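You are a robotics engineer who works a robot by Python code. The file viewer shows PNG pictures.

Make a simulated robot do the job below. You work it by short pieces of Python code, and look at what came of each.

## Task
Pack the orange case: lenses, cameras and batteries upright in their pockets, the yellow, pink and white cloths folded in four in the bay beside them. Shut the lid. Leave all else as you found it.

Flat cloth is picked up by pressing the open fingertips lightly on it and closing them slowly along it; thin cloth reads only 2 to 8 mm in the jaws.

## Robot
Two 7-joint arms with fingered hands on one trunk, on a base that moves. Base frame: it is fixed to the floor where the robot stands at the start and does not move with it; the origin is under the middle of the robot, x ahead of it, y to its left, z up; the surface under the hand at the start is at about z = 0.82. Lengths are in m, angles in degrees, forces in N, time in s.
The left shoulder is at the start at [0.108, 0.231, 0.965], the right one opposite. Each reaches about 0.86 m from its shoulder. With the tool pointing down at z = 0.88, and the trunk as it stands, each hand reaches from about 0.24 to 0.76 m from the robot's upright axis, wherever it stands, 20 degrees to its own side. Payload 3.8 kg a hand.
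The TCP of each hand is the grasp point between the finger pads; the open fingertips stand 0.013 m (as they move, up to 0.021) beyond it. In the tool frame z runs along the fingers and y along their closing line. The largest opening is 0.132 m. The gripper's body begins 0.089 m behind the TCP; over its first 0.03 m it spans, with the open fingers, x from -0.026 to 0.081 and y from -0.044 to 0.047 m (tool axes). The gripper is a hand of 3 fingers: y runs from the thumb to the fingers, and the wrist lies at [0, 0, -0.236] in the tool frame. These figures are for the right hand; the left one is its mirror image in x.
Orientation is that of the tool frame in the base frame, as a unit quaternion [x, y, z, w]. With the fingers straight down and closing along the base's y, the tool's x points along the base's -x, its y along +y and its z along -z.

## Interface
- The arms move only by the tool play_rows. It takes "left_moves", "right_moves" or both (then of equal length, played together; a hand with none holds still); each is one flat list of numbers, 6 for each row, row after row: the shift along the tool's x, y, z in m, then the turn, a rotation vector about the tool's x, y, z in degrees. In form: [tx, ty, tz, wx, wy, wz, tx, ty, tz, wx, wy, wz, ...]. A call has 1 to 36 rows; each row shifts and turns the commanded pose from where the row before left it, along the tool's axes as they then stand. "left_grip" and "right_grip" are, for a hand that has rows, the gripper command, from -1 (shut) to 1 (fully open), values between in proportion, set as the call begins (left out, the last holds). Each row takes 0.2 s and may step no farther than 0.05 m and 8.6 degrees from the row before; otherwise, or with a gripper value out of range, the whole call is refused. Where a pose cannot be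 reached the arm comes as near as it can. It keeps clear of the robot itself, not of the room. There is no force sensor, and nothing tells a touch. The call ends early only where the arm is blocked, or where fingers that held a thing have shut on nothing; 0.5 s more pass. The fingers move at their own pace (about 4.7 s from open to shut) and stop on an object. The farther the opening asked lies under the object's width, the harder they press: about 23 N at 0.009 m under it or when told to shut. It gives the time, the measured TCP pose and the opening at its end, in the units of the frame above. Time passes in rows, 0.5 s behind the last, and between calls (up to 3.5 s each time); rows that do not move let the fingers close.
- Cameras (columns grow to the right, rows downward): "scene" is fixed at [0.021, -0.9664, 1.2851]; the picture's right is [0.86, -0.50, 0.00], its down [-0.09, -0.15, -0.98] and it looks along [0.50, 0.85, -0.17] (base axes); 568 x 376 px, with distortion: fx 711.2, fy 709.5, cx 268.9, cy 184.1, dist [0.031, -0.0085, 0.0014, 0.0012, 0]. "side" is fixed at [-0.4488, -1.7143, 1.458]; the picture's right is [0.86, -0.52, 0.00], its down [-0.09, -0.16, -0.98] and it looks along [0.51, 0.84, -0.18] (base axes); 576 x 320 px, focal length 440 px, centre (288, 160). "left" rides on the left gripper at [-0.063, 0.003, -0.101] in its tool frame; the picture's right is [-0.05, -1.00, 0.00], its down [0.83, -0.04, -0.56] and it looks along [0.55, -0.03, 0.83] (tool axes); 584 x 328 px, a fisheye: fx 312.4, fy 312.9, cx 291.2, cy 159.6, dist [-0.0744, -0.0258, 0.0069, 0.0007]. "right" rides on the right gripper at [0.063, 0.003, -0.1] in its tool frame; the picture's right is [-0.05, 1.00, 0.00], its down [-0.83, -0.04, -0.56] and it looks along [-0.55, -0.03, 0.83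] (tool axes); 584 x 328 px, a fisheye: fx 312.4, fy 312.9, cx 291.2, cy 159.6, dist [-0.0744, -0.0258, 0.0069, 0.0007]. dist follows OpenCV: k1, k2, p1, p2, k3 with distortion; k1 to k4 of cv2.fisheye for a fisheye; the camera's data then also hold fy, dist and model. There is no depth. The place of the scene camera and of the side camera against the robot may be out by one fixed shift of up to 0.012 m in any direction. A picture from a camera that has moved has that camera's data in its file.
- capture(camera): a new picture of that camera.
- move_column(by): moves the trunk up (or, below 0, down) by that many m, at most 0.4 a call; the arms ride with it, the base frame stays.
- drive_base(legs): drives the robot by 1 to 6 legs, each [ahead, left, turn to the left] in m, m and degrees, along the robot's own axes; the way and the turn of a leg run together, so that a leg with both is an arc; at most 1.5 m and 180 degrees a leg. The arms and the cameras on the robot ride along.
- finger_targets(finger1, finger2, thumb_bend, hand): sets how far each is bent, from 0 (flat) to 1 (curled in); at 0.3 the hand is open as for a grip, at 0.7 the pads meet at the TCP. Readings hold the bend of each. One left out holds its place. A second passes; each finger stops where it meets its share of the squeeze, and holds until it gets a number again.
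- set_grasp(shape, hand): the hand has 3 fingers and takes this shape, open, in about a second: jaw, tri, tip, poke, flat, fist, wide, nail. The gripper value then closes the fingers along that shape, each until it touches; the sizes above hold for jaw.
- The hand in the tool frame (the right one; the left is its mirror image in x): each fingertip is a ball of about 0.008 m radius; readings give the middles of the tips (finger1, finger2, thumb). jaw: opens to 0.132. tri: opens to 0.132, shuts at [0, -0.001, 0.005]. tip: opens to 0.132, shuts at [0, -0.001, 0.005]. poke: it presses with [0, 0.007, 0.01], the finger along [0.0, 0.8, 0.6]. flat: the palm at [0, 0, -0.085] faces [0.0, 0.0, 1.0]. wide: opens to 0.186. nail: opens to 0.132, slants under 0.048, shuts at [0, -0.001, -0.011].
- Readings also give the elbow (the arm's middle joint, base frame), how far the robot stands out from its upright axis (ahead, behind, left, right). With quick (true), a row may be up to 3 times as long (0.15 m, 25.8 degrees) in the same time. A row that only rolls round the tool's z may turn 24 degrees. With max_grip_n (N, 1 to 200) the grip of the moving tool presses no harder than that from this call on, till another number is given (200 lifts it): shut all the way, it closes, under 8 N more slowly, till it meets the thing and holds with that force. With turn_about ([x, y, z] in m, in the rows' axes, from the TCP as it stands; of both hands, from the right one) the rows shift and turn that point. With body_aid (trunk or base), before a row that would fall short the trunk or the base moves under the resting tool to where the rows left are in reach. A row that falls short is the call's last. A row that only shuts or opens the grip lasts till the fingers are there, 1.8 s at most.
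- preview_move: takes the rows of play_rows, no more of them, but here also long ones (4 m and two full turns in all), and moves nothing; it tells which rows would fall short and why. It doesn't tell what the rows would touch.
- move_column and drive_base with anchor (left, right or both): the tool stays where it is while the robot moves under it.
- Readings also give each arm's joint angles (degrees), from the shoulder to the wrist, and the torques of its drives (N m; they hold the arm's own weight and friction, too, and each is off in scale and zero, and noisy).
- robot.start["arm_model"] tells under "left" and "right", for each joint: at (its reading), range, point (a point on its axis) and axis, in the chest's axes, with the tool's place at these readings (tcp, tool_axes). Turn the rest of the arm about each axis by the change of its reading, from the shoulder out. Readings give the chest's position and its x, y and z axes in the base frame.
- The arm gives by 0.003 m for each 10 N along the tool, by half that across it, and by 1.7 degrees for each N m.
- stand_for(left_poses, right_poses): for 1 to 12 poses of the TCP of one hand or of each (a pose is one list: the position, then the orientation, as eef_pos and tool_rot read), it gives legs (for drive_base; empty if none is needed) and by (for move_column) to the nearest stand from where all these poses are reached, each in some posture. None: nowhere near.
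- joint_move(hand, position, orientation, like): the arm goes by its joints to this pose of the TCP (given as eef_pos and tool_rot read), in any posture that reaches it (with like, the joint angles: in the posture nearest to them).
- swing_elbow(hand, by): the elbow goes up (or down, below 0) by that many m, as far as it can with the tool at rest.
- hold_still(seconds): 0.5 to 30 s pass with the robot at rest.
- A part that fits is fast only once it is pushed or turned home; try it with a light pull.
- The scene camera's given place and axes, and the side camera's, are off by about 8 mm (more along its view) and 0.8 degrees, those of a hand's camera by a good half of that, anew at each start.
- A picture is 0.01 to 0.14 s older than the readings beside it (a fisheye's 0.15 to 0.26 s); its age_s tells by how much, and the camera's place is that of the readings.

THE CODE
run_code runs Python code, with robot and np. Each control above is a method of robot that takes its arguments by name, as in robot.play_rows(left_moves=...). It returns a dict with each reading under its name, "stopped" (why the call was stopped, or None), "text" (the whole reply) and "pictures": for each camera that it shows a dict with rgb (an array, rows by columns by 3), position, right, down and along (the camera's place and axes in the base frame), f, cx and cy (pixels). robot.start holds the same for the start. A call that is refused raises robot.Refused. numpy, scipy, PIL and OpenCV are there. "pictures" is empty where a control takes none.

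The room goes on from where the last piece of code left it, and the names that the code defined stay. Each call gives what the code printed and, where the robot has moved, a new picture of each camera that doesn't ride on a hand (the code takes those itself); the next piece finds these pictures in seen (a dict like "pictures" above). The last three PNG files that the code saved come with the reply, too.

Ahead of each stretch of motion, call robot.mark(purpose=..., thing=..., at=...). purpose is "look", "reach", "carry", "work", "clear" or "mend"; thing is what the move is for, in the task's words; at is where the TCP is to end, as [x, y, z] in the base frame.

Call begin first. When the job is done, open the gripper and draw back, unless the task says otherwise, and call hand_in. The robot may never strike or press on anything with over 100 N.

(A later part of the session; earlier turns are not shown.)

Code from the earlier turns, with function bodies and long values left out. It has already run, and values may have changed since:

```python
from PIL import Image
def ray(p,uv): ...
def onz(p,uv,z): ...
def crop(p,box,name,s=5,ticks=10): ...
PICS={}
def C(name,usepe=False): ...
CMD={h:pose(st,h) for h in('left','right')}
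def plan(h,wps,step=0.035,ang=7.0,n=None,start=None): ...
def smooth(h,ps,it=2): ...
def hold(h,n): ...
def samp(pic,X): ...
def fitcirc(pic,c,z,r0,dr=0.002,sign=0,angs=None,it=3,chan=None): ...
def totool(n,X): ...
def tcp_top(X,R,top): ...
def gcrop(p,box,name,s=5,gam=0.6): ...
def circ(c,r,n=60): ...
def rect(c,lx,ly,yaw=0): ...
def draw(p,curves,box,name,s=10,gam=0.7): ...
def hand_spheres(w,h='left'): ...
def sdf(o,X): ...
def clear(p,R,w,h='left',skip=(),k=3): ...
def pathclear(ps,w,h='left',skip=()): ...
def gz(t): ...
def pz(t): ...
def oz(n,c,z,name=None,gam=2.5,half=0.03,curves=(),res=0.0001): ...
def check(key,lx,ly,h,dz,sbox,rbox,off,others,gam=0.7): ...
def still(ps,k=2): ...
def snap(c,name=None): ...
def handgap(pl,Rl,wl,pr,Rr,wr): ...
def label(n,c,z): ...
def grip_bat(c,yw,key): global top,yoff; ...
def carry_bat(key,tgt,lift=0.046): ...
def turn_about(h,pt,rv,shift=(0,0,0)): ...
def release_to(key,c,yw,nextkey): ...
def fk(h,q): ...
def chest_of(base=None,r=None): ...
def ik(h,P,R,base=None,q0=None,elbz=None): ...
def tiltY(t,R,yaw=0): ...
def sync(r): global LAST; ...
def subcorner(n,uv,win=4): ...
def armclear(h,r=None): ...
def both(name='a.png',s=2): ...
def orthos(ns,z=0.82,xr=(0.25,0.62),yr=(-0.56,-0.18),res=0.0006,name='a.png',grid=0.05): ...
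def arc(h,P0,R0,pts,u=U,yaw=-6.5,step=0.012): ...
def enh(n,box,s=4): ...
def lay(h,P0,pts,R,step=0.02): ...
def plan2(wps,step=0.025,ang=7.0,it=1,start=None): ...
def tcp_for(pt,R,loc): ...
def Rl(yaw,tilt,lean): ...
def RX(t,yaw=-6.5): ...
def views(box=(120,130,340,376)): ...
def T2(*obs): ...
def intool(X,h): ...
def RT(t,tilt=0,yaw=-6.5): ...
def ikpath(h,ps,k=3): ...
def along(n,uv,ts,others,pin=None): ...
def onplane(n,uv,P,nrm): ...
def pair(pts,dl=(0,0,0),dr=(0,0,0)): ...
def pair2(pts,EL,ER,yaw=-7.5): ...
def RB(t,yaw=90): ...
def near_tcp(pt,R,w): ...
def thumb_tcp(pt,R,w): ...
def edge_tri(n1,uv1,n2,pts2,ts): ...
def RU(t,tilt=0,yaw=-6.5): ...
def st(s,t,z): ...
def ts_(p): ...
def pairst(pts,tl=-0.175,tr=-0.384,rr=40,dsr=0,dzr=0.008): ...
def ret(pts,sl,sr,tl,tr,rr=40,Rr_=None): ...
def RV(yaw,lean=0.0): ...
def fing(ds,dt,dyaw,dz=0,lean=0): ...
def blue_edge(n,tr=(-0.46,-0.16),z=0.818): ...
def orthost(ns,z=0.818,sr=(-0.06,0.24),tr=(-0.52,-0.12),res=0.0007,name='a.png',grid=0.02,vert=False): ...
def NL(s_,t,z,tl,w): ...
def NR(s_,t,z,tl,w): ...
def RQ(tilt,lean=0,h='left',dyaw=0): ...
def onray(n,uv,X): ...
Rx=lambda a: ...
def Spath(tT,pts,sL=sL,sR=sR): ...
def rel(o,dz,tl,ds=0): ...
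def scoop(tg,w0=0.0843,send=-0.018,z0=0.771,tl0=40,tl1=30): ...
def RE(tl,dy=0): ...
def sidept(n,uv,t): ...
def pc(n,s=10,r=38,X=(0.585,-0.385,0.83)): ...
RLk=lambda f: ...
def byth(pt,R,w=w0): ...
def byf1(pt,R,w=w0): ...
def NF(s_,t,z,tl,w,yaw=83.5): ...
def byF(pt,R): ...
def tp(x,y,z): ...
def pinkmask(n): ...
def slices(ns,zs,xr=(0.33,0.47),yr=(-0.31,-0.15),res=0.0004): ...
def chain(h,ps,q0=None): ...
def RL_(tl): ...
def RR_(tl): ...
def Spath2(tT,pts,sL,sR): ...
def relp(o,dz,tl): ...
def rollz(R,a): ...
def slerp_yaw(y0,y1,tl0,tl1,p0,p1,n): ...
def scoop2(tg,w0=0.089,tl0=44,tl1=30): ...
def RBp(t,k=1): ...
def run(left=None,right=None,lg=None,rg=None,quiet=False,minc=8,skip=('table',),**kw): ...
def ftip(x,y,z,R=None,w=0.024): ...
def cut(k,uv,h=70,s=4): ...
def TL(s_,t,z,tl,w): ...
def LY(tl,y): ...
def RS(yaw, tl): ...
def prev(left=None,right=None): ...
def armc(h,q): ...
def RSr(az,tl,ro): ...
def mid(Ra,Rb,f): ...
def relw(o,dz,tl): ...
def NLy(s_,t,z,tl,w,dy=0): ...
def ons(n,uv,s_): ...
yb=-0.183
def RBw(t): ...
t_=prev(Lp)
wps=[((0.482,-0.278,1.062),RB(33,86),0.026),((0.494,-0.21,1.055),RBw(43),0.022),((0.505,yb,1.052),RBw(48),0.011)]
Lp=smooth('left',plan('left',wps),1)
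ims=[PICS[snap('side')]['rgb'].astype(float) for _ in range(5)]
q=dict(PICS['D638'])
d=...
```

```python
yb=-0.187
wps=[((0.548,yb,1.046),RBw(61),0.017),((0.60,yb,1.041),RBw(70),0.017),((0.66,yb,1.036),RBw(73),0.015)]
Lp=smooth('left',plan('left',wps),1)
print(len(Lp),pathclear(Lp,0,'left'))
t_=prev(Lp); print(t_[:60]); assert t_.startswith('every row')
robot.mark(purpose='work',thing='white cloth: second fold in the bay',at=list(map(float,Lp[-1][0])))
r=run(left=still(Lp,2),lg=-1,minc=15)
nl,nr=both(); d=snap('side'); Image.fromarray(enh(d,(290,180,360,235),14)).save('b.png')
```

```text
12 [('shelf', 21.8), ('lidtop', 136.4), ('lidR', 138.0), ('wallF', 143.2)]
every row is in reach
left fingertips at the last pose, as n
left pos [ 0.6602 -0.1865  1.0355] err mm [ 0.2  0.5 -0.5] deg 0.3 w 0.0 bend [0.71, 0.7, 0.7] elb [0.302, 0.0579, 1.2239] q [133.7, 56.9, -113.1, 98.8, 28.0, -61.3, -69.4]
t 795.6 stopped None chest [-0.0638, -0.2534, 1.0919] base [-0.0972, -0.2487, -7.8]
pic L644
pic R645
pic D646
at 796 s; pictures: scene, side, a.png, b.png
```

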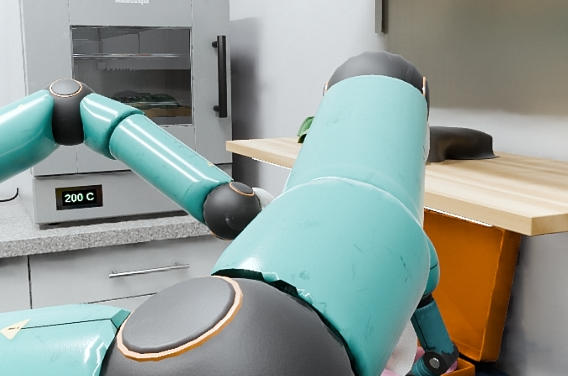

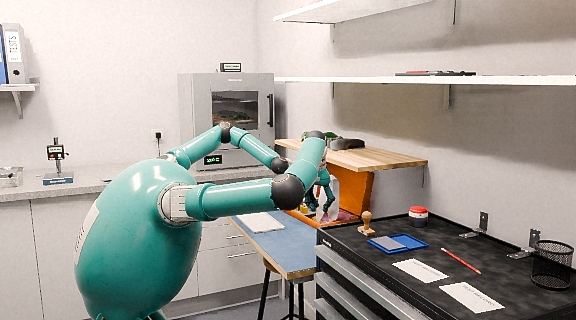

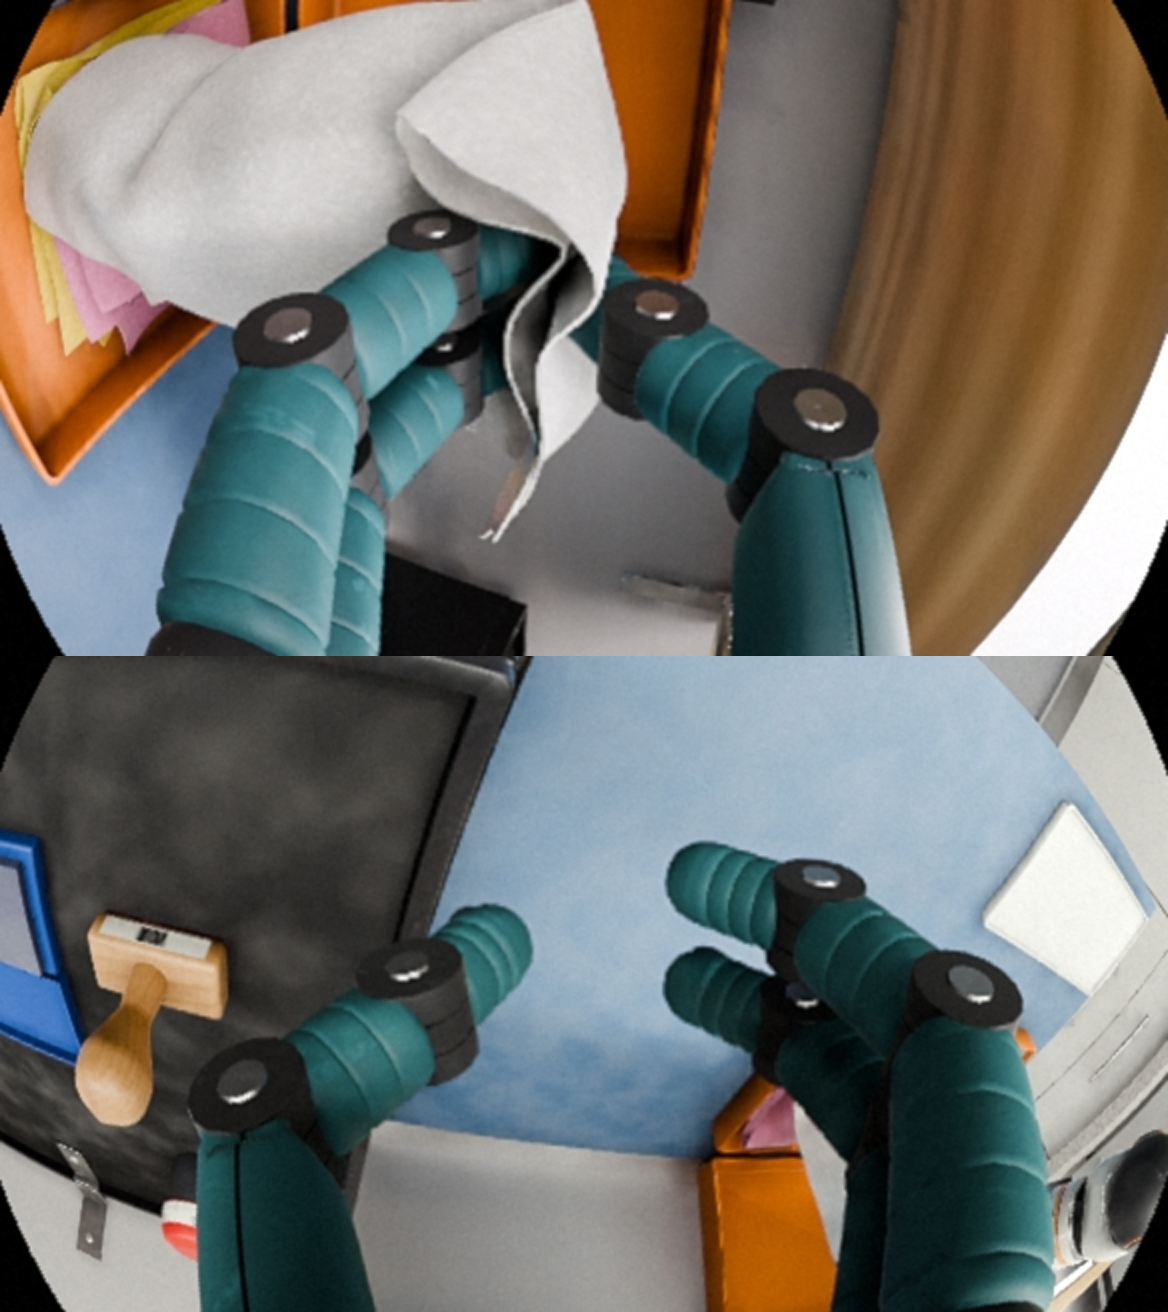

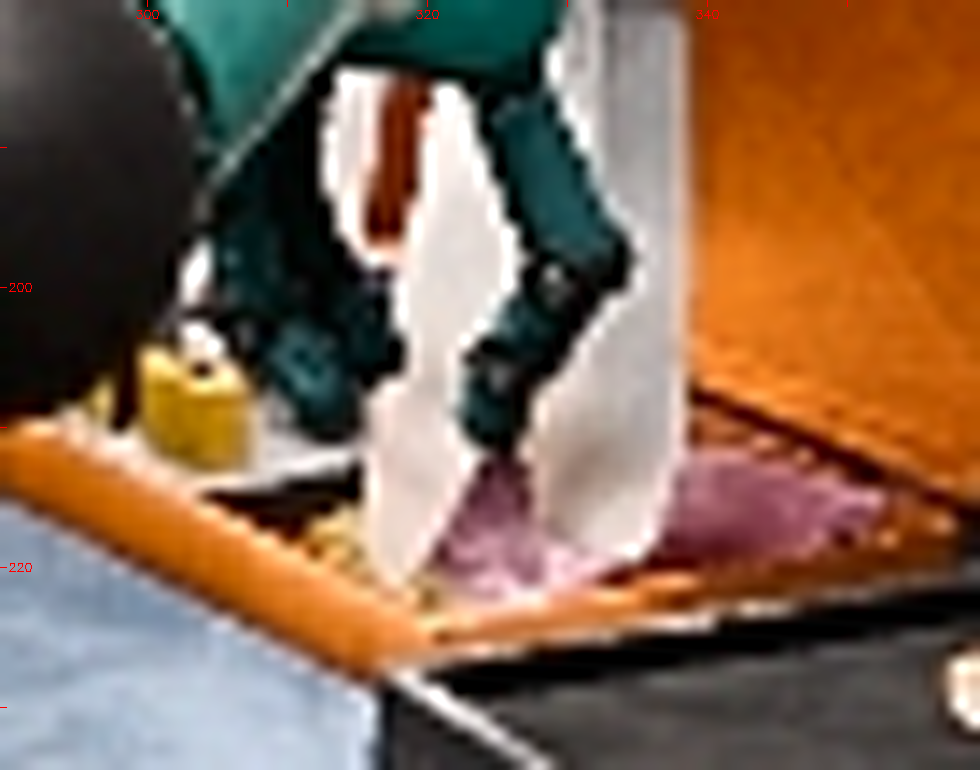

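```python
print(clear(*CMD['right'],0.132,'right'))
robot.mark(purpose='look',thing='white cloth',at=list(map(float,CMD['right'][0])))
r=run(right=hold('right',3),rg=1)
nl,nr=both(); d=snap('side'); Image.fromarray(enh(d,(290,180,360,235),14)).save('b.png')
Image.fromarray(enh(nr,(330,130,490,300),6)).save('c.png')
```

```text
[('chest', 49.6), ('stamp', 62.3), ('shelf', 113.8)]
right pos [ 0.3804 -0.5353  1.0311] err mm [ 0.8  0.1 -0.4] deg 0.0 w 0.1315 bend [0.3, 0.3, 0.26] elb [0.1238, -0.7581, 1.1671] q [108.8, 79.0, -55.8, 104.1, 104.6, -93.4, -61.9]
t 798.2 stopped None chest [-0.0637, -0.2534, 1.0919] base [-0.0972, -0.2487, -7.8]
pic L647
pic R648
pic D649
at 798 s; pictures: scene, side, a.png, b.png, c.png
```

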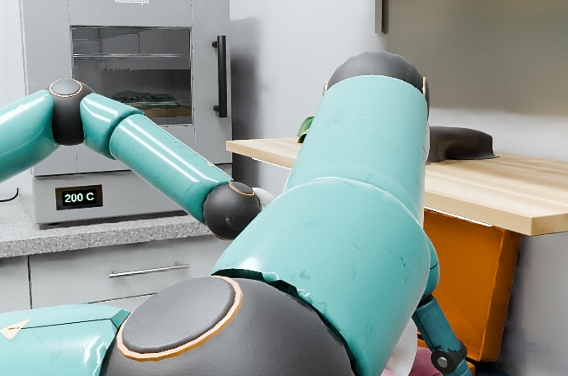

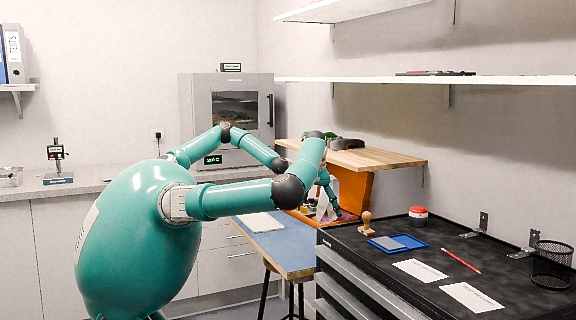

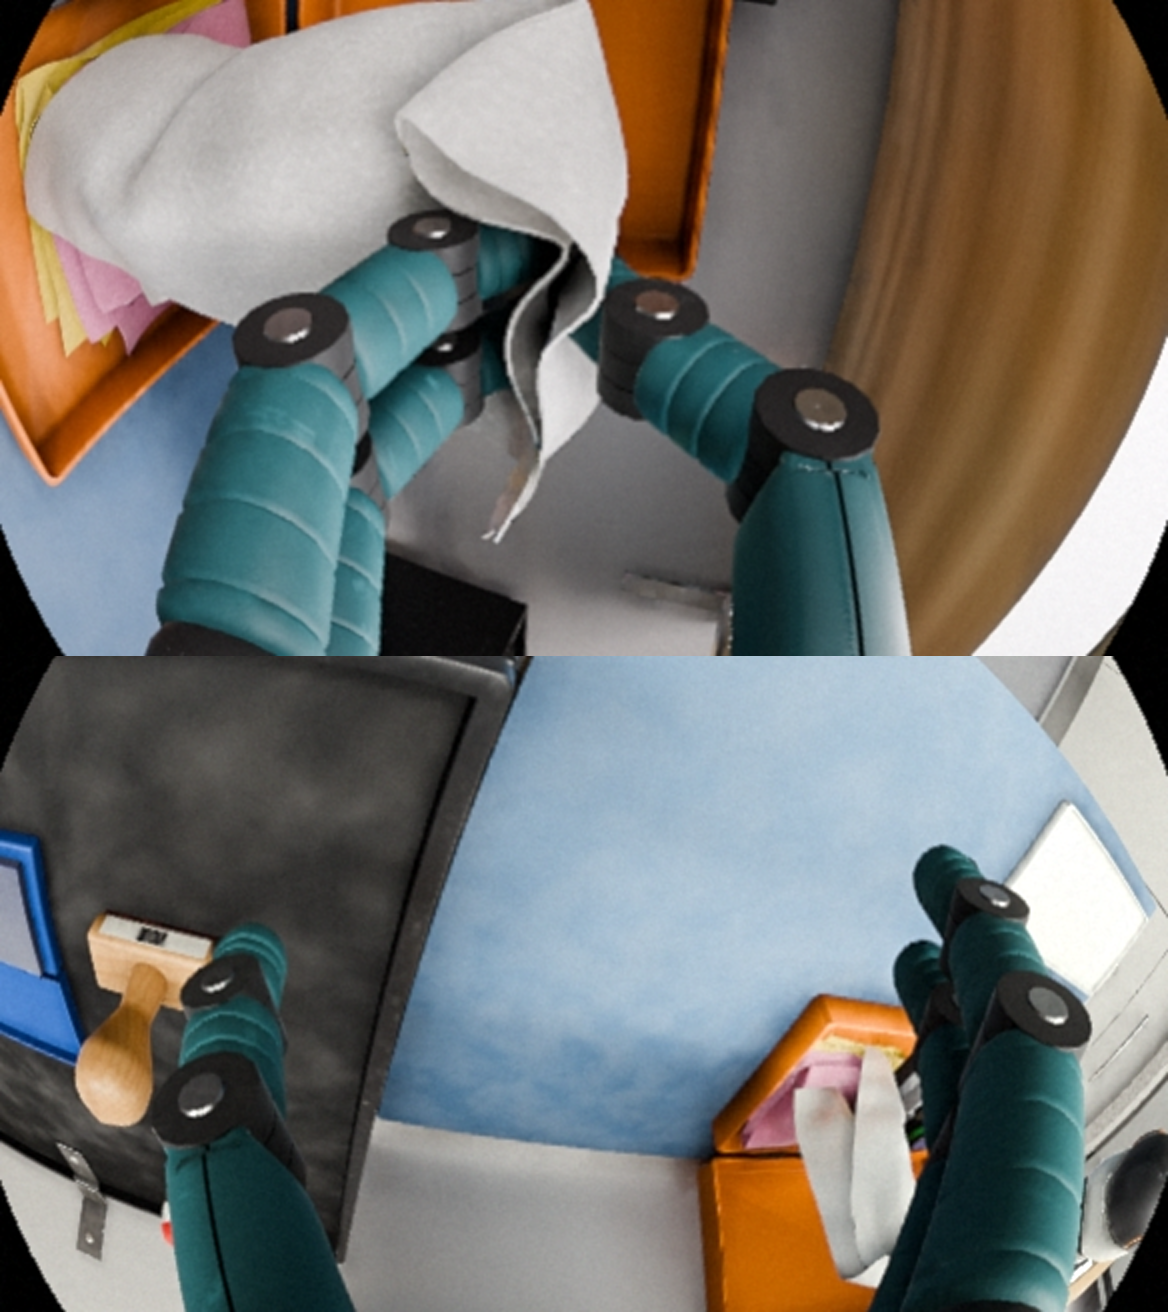

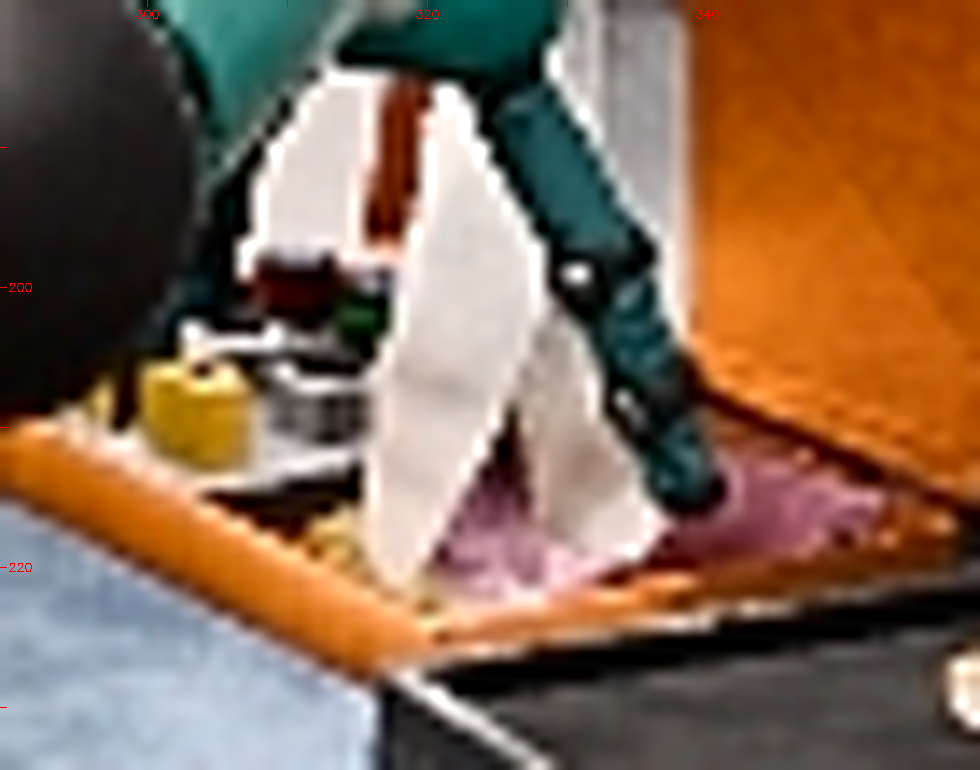

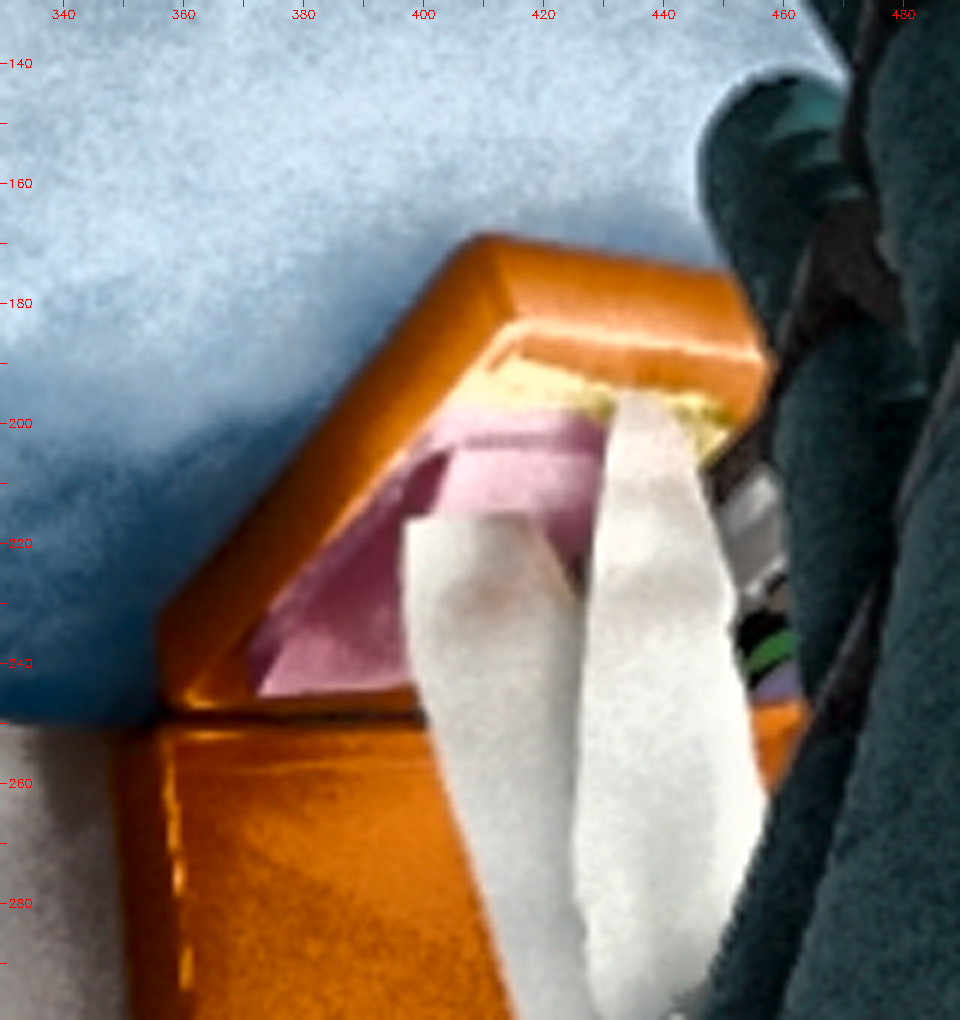

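```python
for nm,a,bs in [('far corner',(397.5,216),[(331,221.5),(335,219.5)]),('far mid',(418,215),[(328,217),(327.5,213)]),('near corner',(433,195),[(318,221)]),('near',(440,196),[(316,216)])]:
    for b in bs: print(nm,b,end=' '); T2(('R648',a),('D649',b))
print('near corner L',end=' '); T2(('R648',(433,195)),('L647',(15,105)))
for uv in [(397.5,216),(418,215),(426,229),(433,195),(440,196)]:
    print(uv,[onz(C('R648'),[uv],z)[0].round(3).tolist() for z in (0.835,0.85,0.86)])
Image.fromarray(enh('L647',(0,0,160,200),6)).save('a.png')
orthos(['L647','R648'],0.85,(0.57,0.80),(-0.29,-0.08),0.0004,'c.png',0.02)
```

```text
far corner (331, 221.5) [ 0.6636 -0.2437  0.8484] [0.0086, 0.0086]
far corner (335, 219.5) [ 0.6856 -0.2323  0.8436] [0.0007, 0.0007]
far mid (328, 217) [ 0.6851 -0.1812  0.841 ] [0.0009, 0.0009]
far mid (327.5, 213) [ 0.6394 -0.2328  0.8786] [0.0051, 0.0051]
near corner (318, 221) [ 0.6392 -0.1692  0.8272] [0.0005, 0.0005]
near (316, 216) [ 0.5976 -0.2076  0.8672] [0.0035, 0.0035]
near corner L [ 0.6329 -0.1753  0.8315] [0.0005, 0.0005]
(397.5, 216) [[0.697, -0.222, 0.835], [0.676, -0.241, 0.85], [0.662, -0.253, 0.86]]
(418, 215) [[0.692, -0.173, 0.835], [0.671, -0.194, 0.85], [0.657, -0.209, 0.86]]
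(426, 229) [[0.744, -0.111, 0.835], [0.72, -0.136, 0.85], [0.705, -0.152, 0.86]]
(433, 195) [[0.63, -0.18, 0.835], [0.612, -0.201, 0.85], [0.601, -0.215, 0.86]]
(440, 196) [[0.631, -0.16, 0.835], [0.614, -0.182, 0.85], [0.602, -0.197, 0.86]]
at 798 s; pictures: a.png, c.png
```

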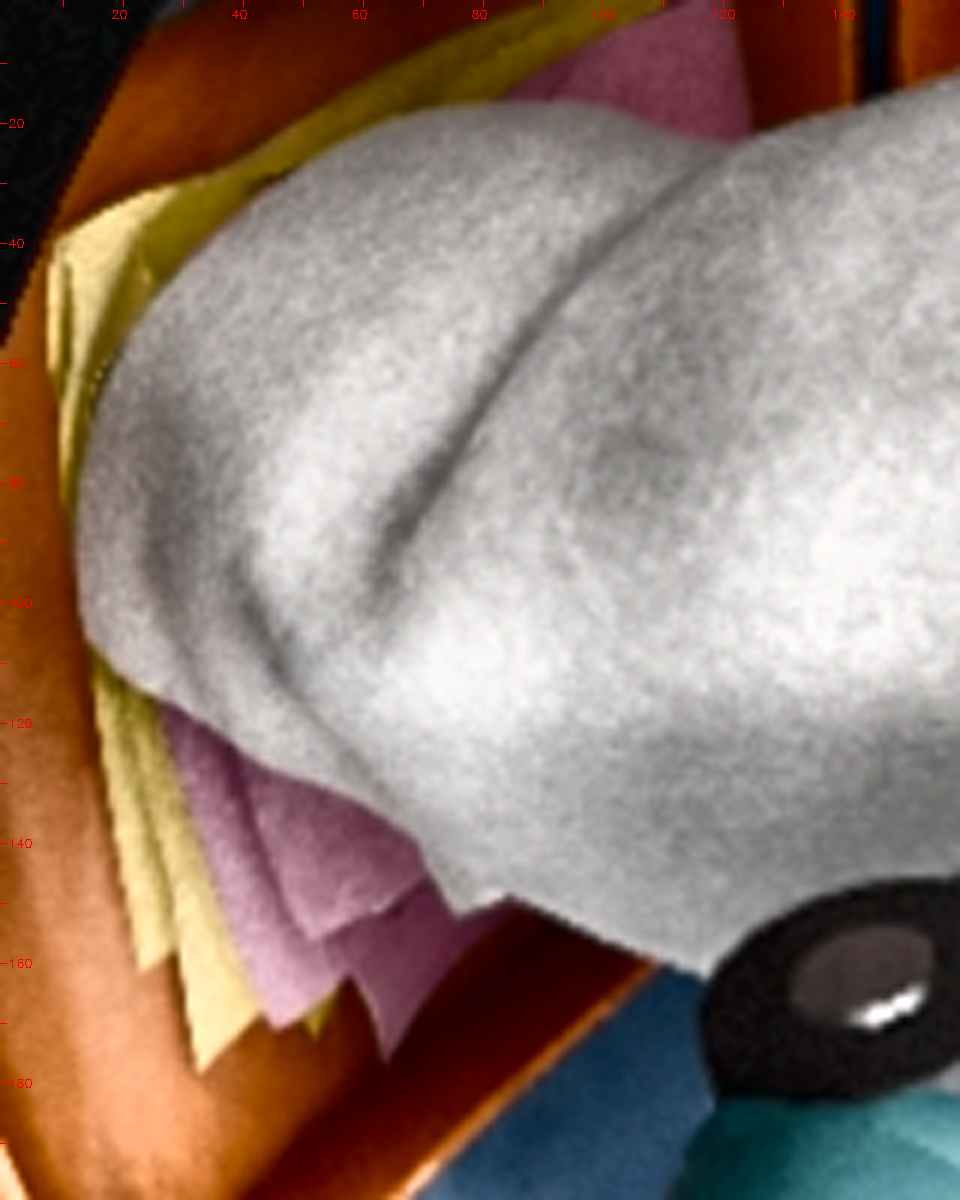

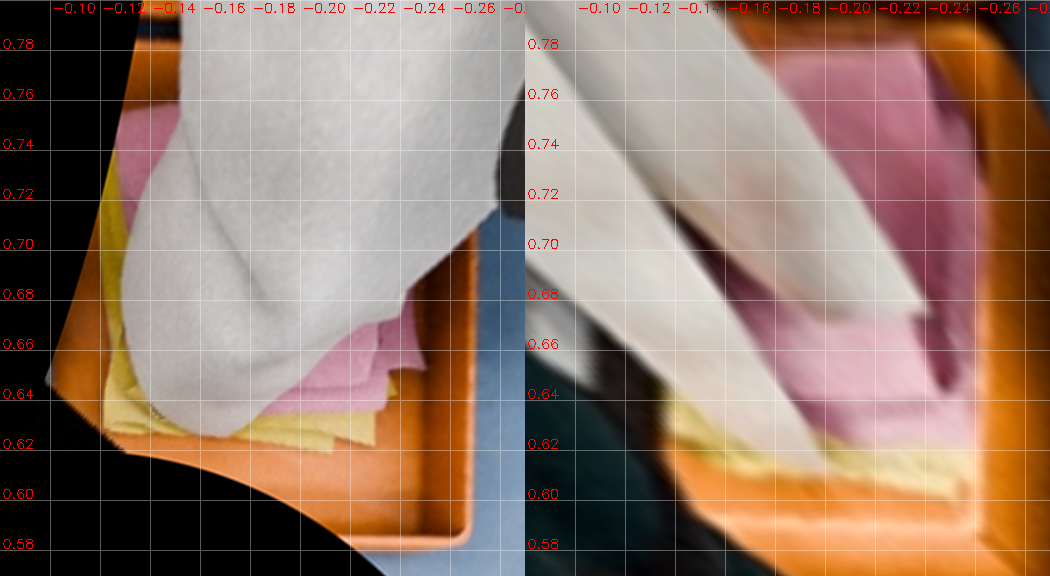

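```python
wps=[((0.62,yb,1.043),RBw(74),0.02),((0.555,yb,1.05),RBw(64),0.022),((0.50,yb,1.056),RBw(52),0.02),((0.465,yb,1.058),RBw(44),0.014)]
Lp=smooth('left',plan('left',wps),1)
print(len(Lp),pathclear(Lp,0,'left'))
t_=prev(Lp); print(t_[:60]); assert t_.startswith('every row')
robot.mark(purpose='mend',thing='white cloth: close the gaping fold',at=list(map(float,Lp[-1][0])))
r=run(left=still(Lp,2),lg=-1,minc=15)
nl,nr=both(); d=snap('side'); Image.fromarray(enh(d,(270,185,360,240),11)).save('b.png')
Image.fromarray(enh(nr,(330,60,530,300),4)).save('c.png')
```

```text
12 [('shelf', 18.8), ('wallF', 144.6), ('items', 147.9), ('lidtop', 149.6)]
every row is in reach
left fingertips at the last pose, as n
left pos [ 0.4653 -0.1872  1.0575] err mm [ 0.3 -0.2 -0.5] deg 0.4 w 0.0 bend [0.71, 0.71, 0.7] elb [0.242, 0.102, 1.2962] q [151.5, 67.6, -106.1, 122.9, 74.8, -72.8, -84.1]
t 801.1 stopped None chest [-0.0638, -0.2534, 1.092] base [-0.0972, -0.2487, -7.8]
pic L650
pic R651
pic D652
at 802 s; pictures: scene, side, a.png, b.png, c.png
```

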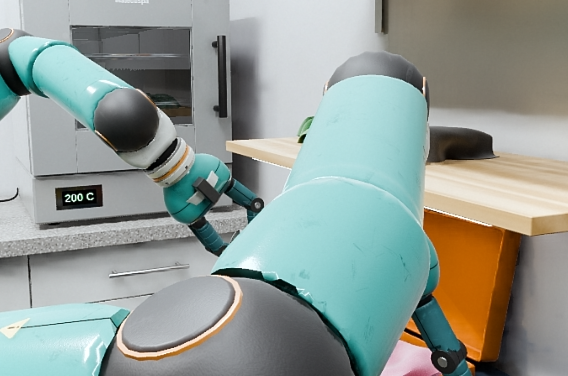

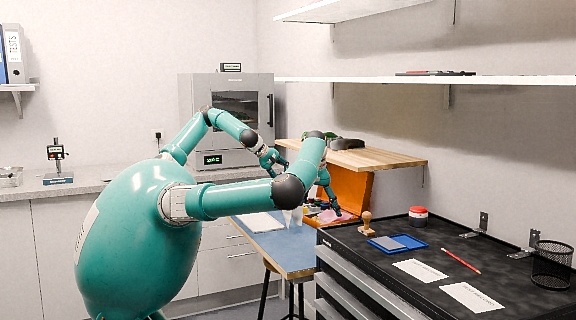

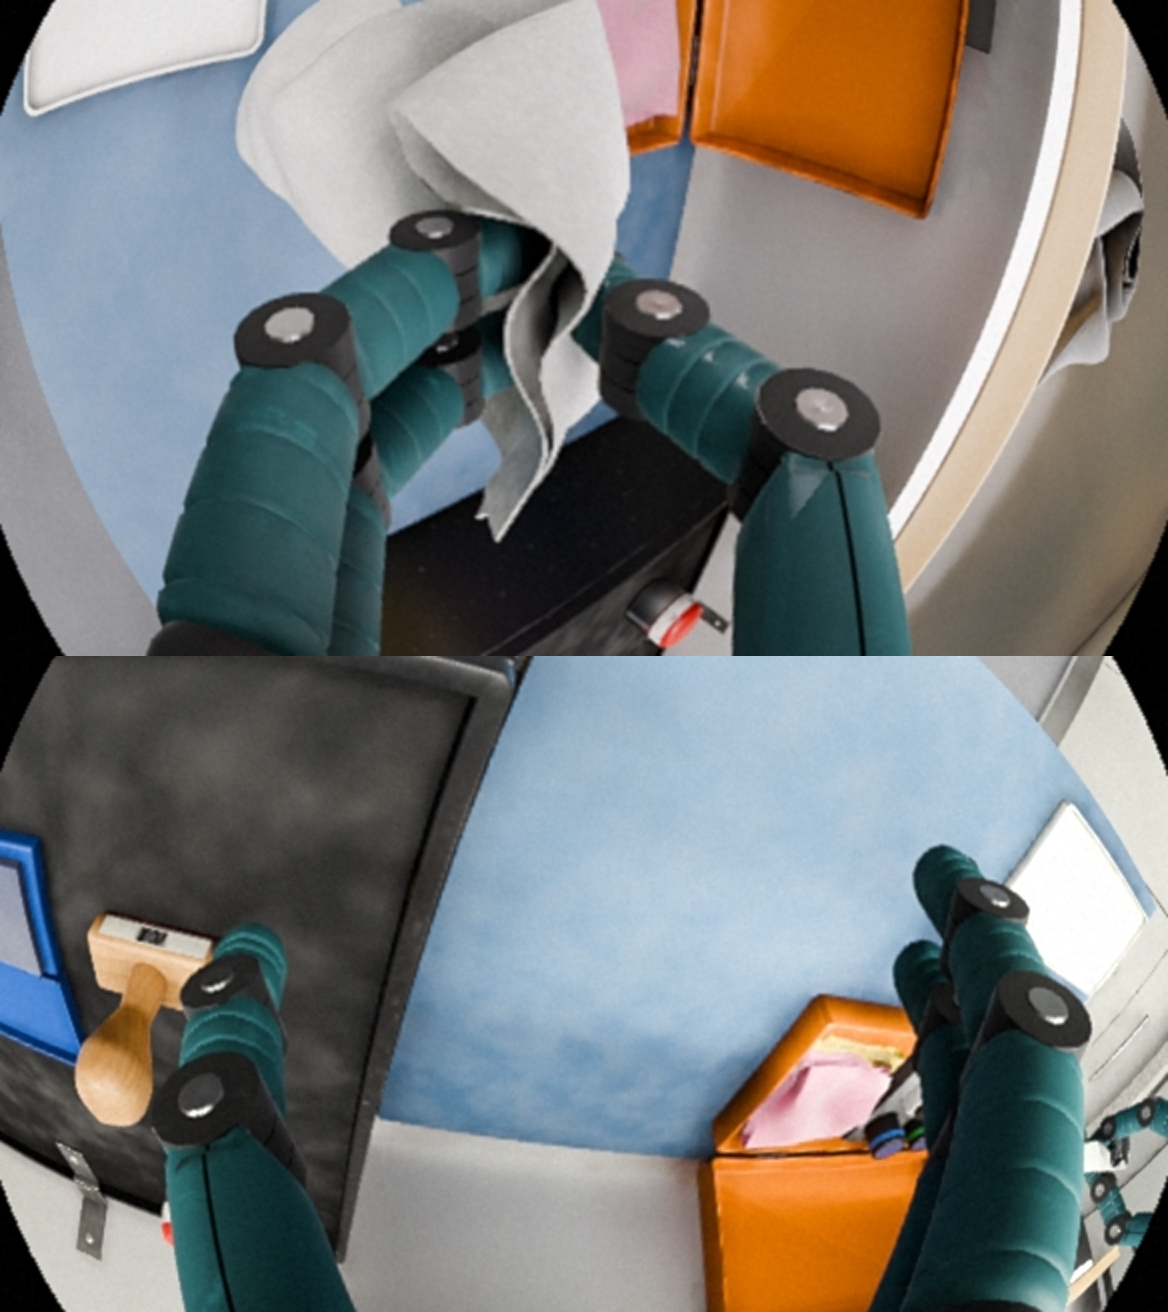

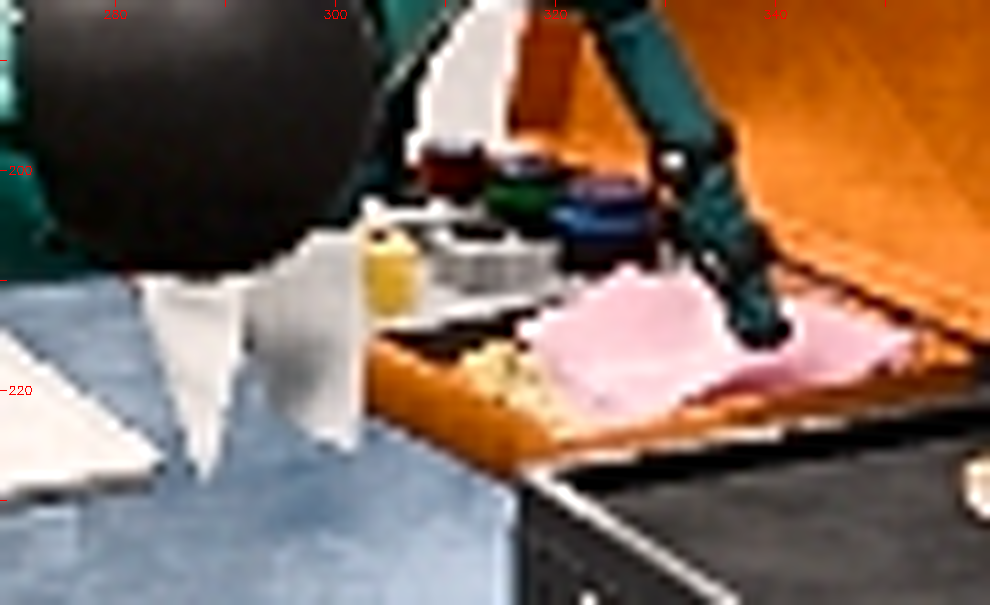

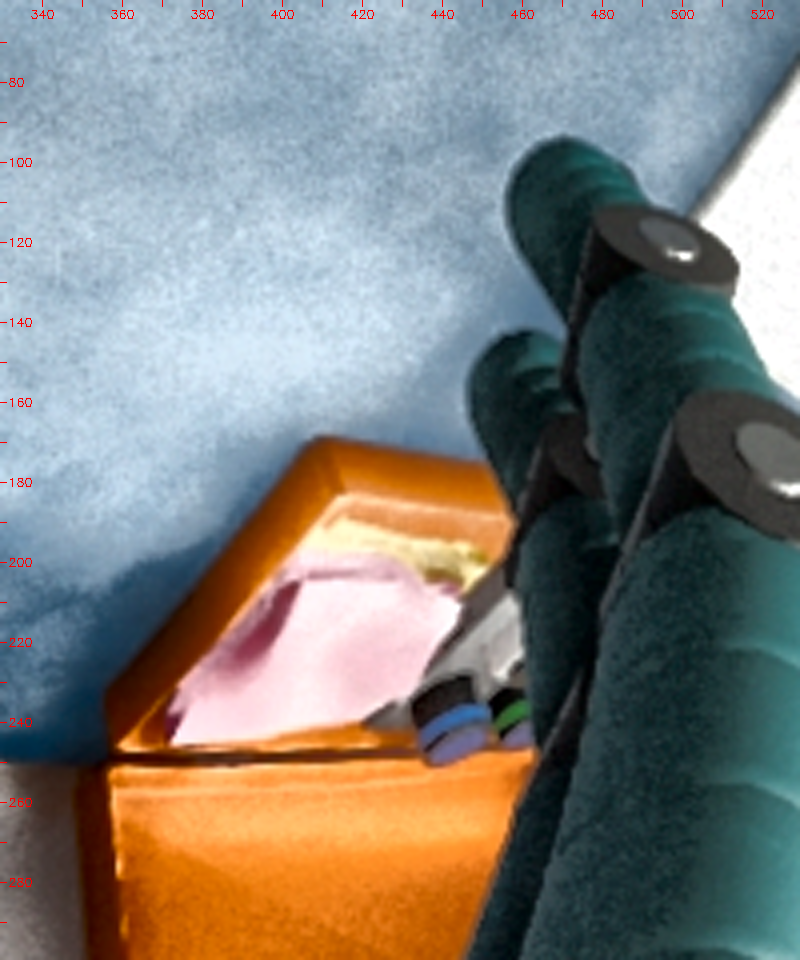

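```python
wps=[((0.487,yb,1.047),RBw(45),0.013),((0.522,yb,1.017),RBw(47),0.016),((0.562,yb,0.982),RBw(49),0.018),((0.605,yb,0.957),RBw(52),0.017),((0.64,yb,0.948),RBw(54),0.018)]
Lp=smooth('left',plan('left',wps),1)
print(len(Lp),pathclear(Lp,0,'left'))
t_=prev(Lp); print(t_[:60]); assert t_.startswith('every row')
robot.mark(purpose='work',thing='white cloth: second fold in the bay',at=list(map(float,Lp[-1][0])))
r=run(left=still(Lp,2),lg=-1,minc=15)
nl,nr=both(); d=snap('side'); Image.fromarray(enh(d,(270,185,360,240),11)).save('b.png')
```

```text
14 [('shelf', 61.3), ('wallF', 71.1), ('items', 90.3), ('wallR', 94.0)]
every row is in reach
left fingertips at the last pose, as n
left pos [ 0.6401 -0.1872  0.9473] err mm [ 0.1 -0.2 -0.7] deg 0.2 w 0.0 bend [0.71, 0.71, 0.7] elb [0.3088, 0.0509, 1.209] q [131.1, 55.2, -112.9, 95.1, 48.2, -54.5, -81.2]
t 807.0 stopped None chest [-0.0632, -0.2534, 1.0906] base [-0.0972, -0.2487, -7.8]
pic L653
pic R654
pic D655
at 807 s; pictures: scene, side, a.png, b.png
```

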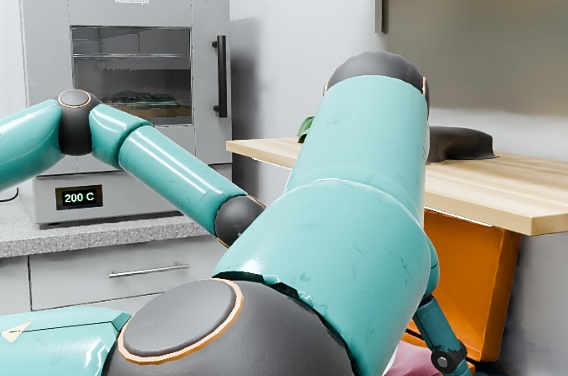

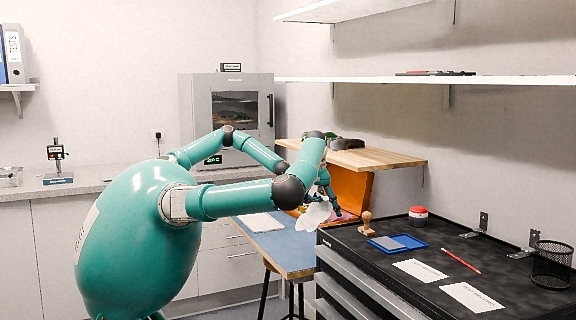

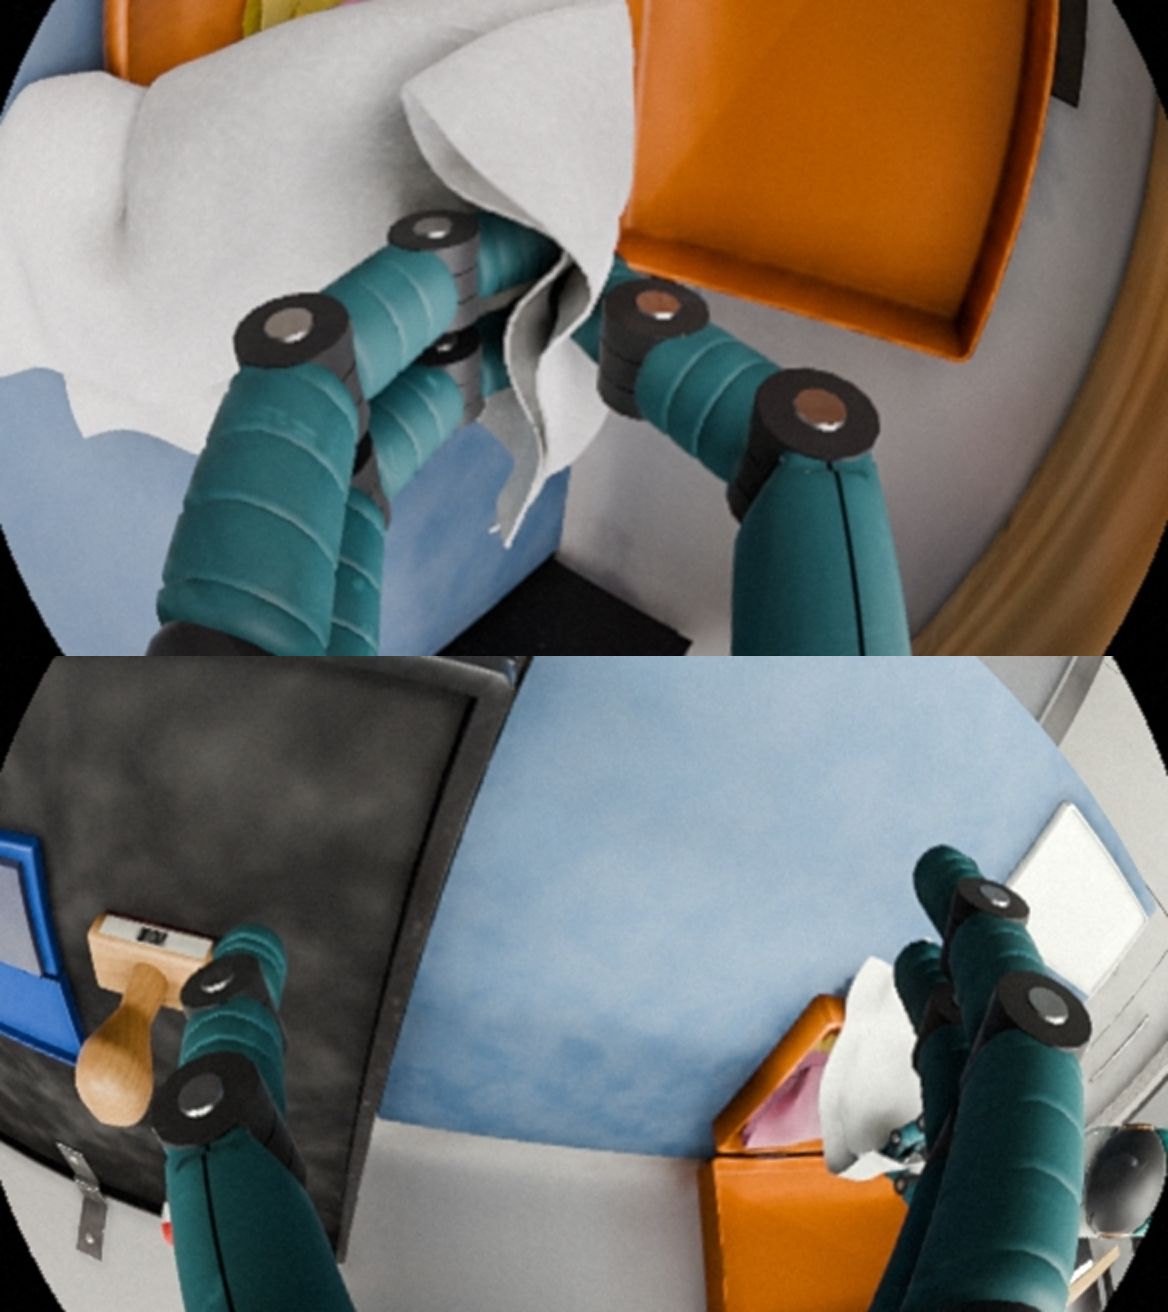

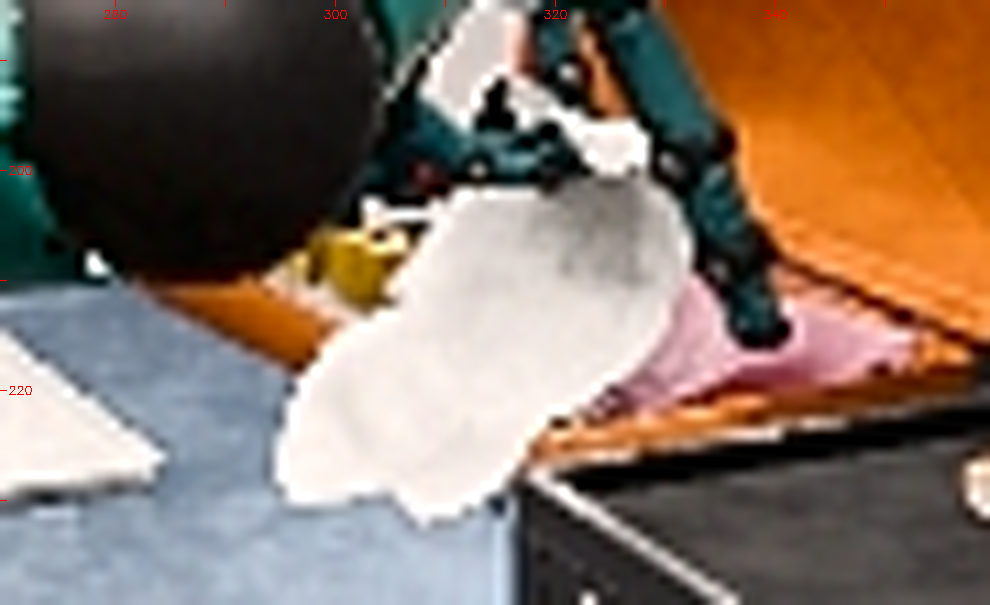

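```python
Image.fromarray(enh('L653',(0,0,200,260),4)).save('a.png')
ims=[PICS[snap('side')]['rgb'].astype(float) for _ in range(5)]
q=dict(PICS['D655']); q['rgb']=np.mean(ims,0); PICS['Davg']=q
Image.fromarray(enh('Davg',(288,195,338,238),20)).save('b.png')
print('far corner',end=' ');T2(('L653',(41,219)),('D655',(308.5,232)))
print('far corner',end=' ');T2(('R654',(436,151)),('D655',(308.5,232)))
for uv in [(41,219),(32,186),(0,188),(0,60),(20,40),(52,36),(70,43)]: print(uv,[onz(C('L653'),[uv],z)[0].round(3).tolist() for z in (0.823,0.84)])
for uv in [(308.5,232),(305,229),(297,230.5),(294.5,227),(296,220),(300,216)]: print('D',uv,[onz(C('D655'),[uv],z)[0].round(3).tolist() for z in (0.823,0.84)])
orthos(['L653','R654'],0.825,(0.46,0.72),(-0.30,-0.06),0.0004,'c.png',0.02)
```

```text
pic D656
pic D657
pic D658
pic D659
pic D660
far corner [ 0.5379 -0.243   0.8175] [0.0013, 0.0013]
far corner [ 0.5529 -0.2188  0.8074] [0.0023, 0.0023]
(41, 219) [[0.537, -0.239, 0.823], [0.539, -0.228, 0.84]]
(32, 186) [[0.543, -0.214, 0.823], [0.545, -0.205, 0.84]]
(0, 188) [[0.517, -0.201, 0.823], [0.521, -0.193, 0.84]]
(0, 60) [[0.544, -0.129, 0.823], [0.546, -0.128, 0.84]]
(20, 40) [[0.561, -0.124, 0.823], [0.561, -0.124, 0.84]]
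(52, 36) [[0.585, -0.132, 0.823], [0.583, -0.131, 0.84]]
(70, 43) [[0.598, -0.142, 0.823], [0.594, -0.14, 0.84]]
D (308.5, 232) [[0.531, -0.255, 0.823], [0.505, -0.294, 0.84]]
D (305, 229) [[0.539, -0.217, 0.823], [0.512, -0.257, 0.84]]
D (297, 230.5) [[0.5, -0.215, 0.823], [0.474, -0.255, 0.84]]
D (294.5, 227) [[0.514, -0.172, 0.823], [0.488, -0.213, 0.84]]
D (296, 220) [[0.57, -0.095, 0.823], [0.543, -0.138, 0.84]]
D (300, 216) [[0.617, -0.056, 0.823], [0.589, -0.1, 0.84]]
at 807 s; pictures: a.png, b.png, c.png
```

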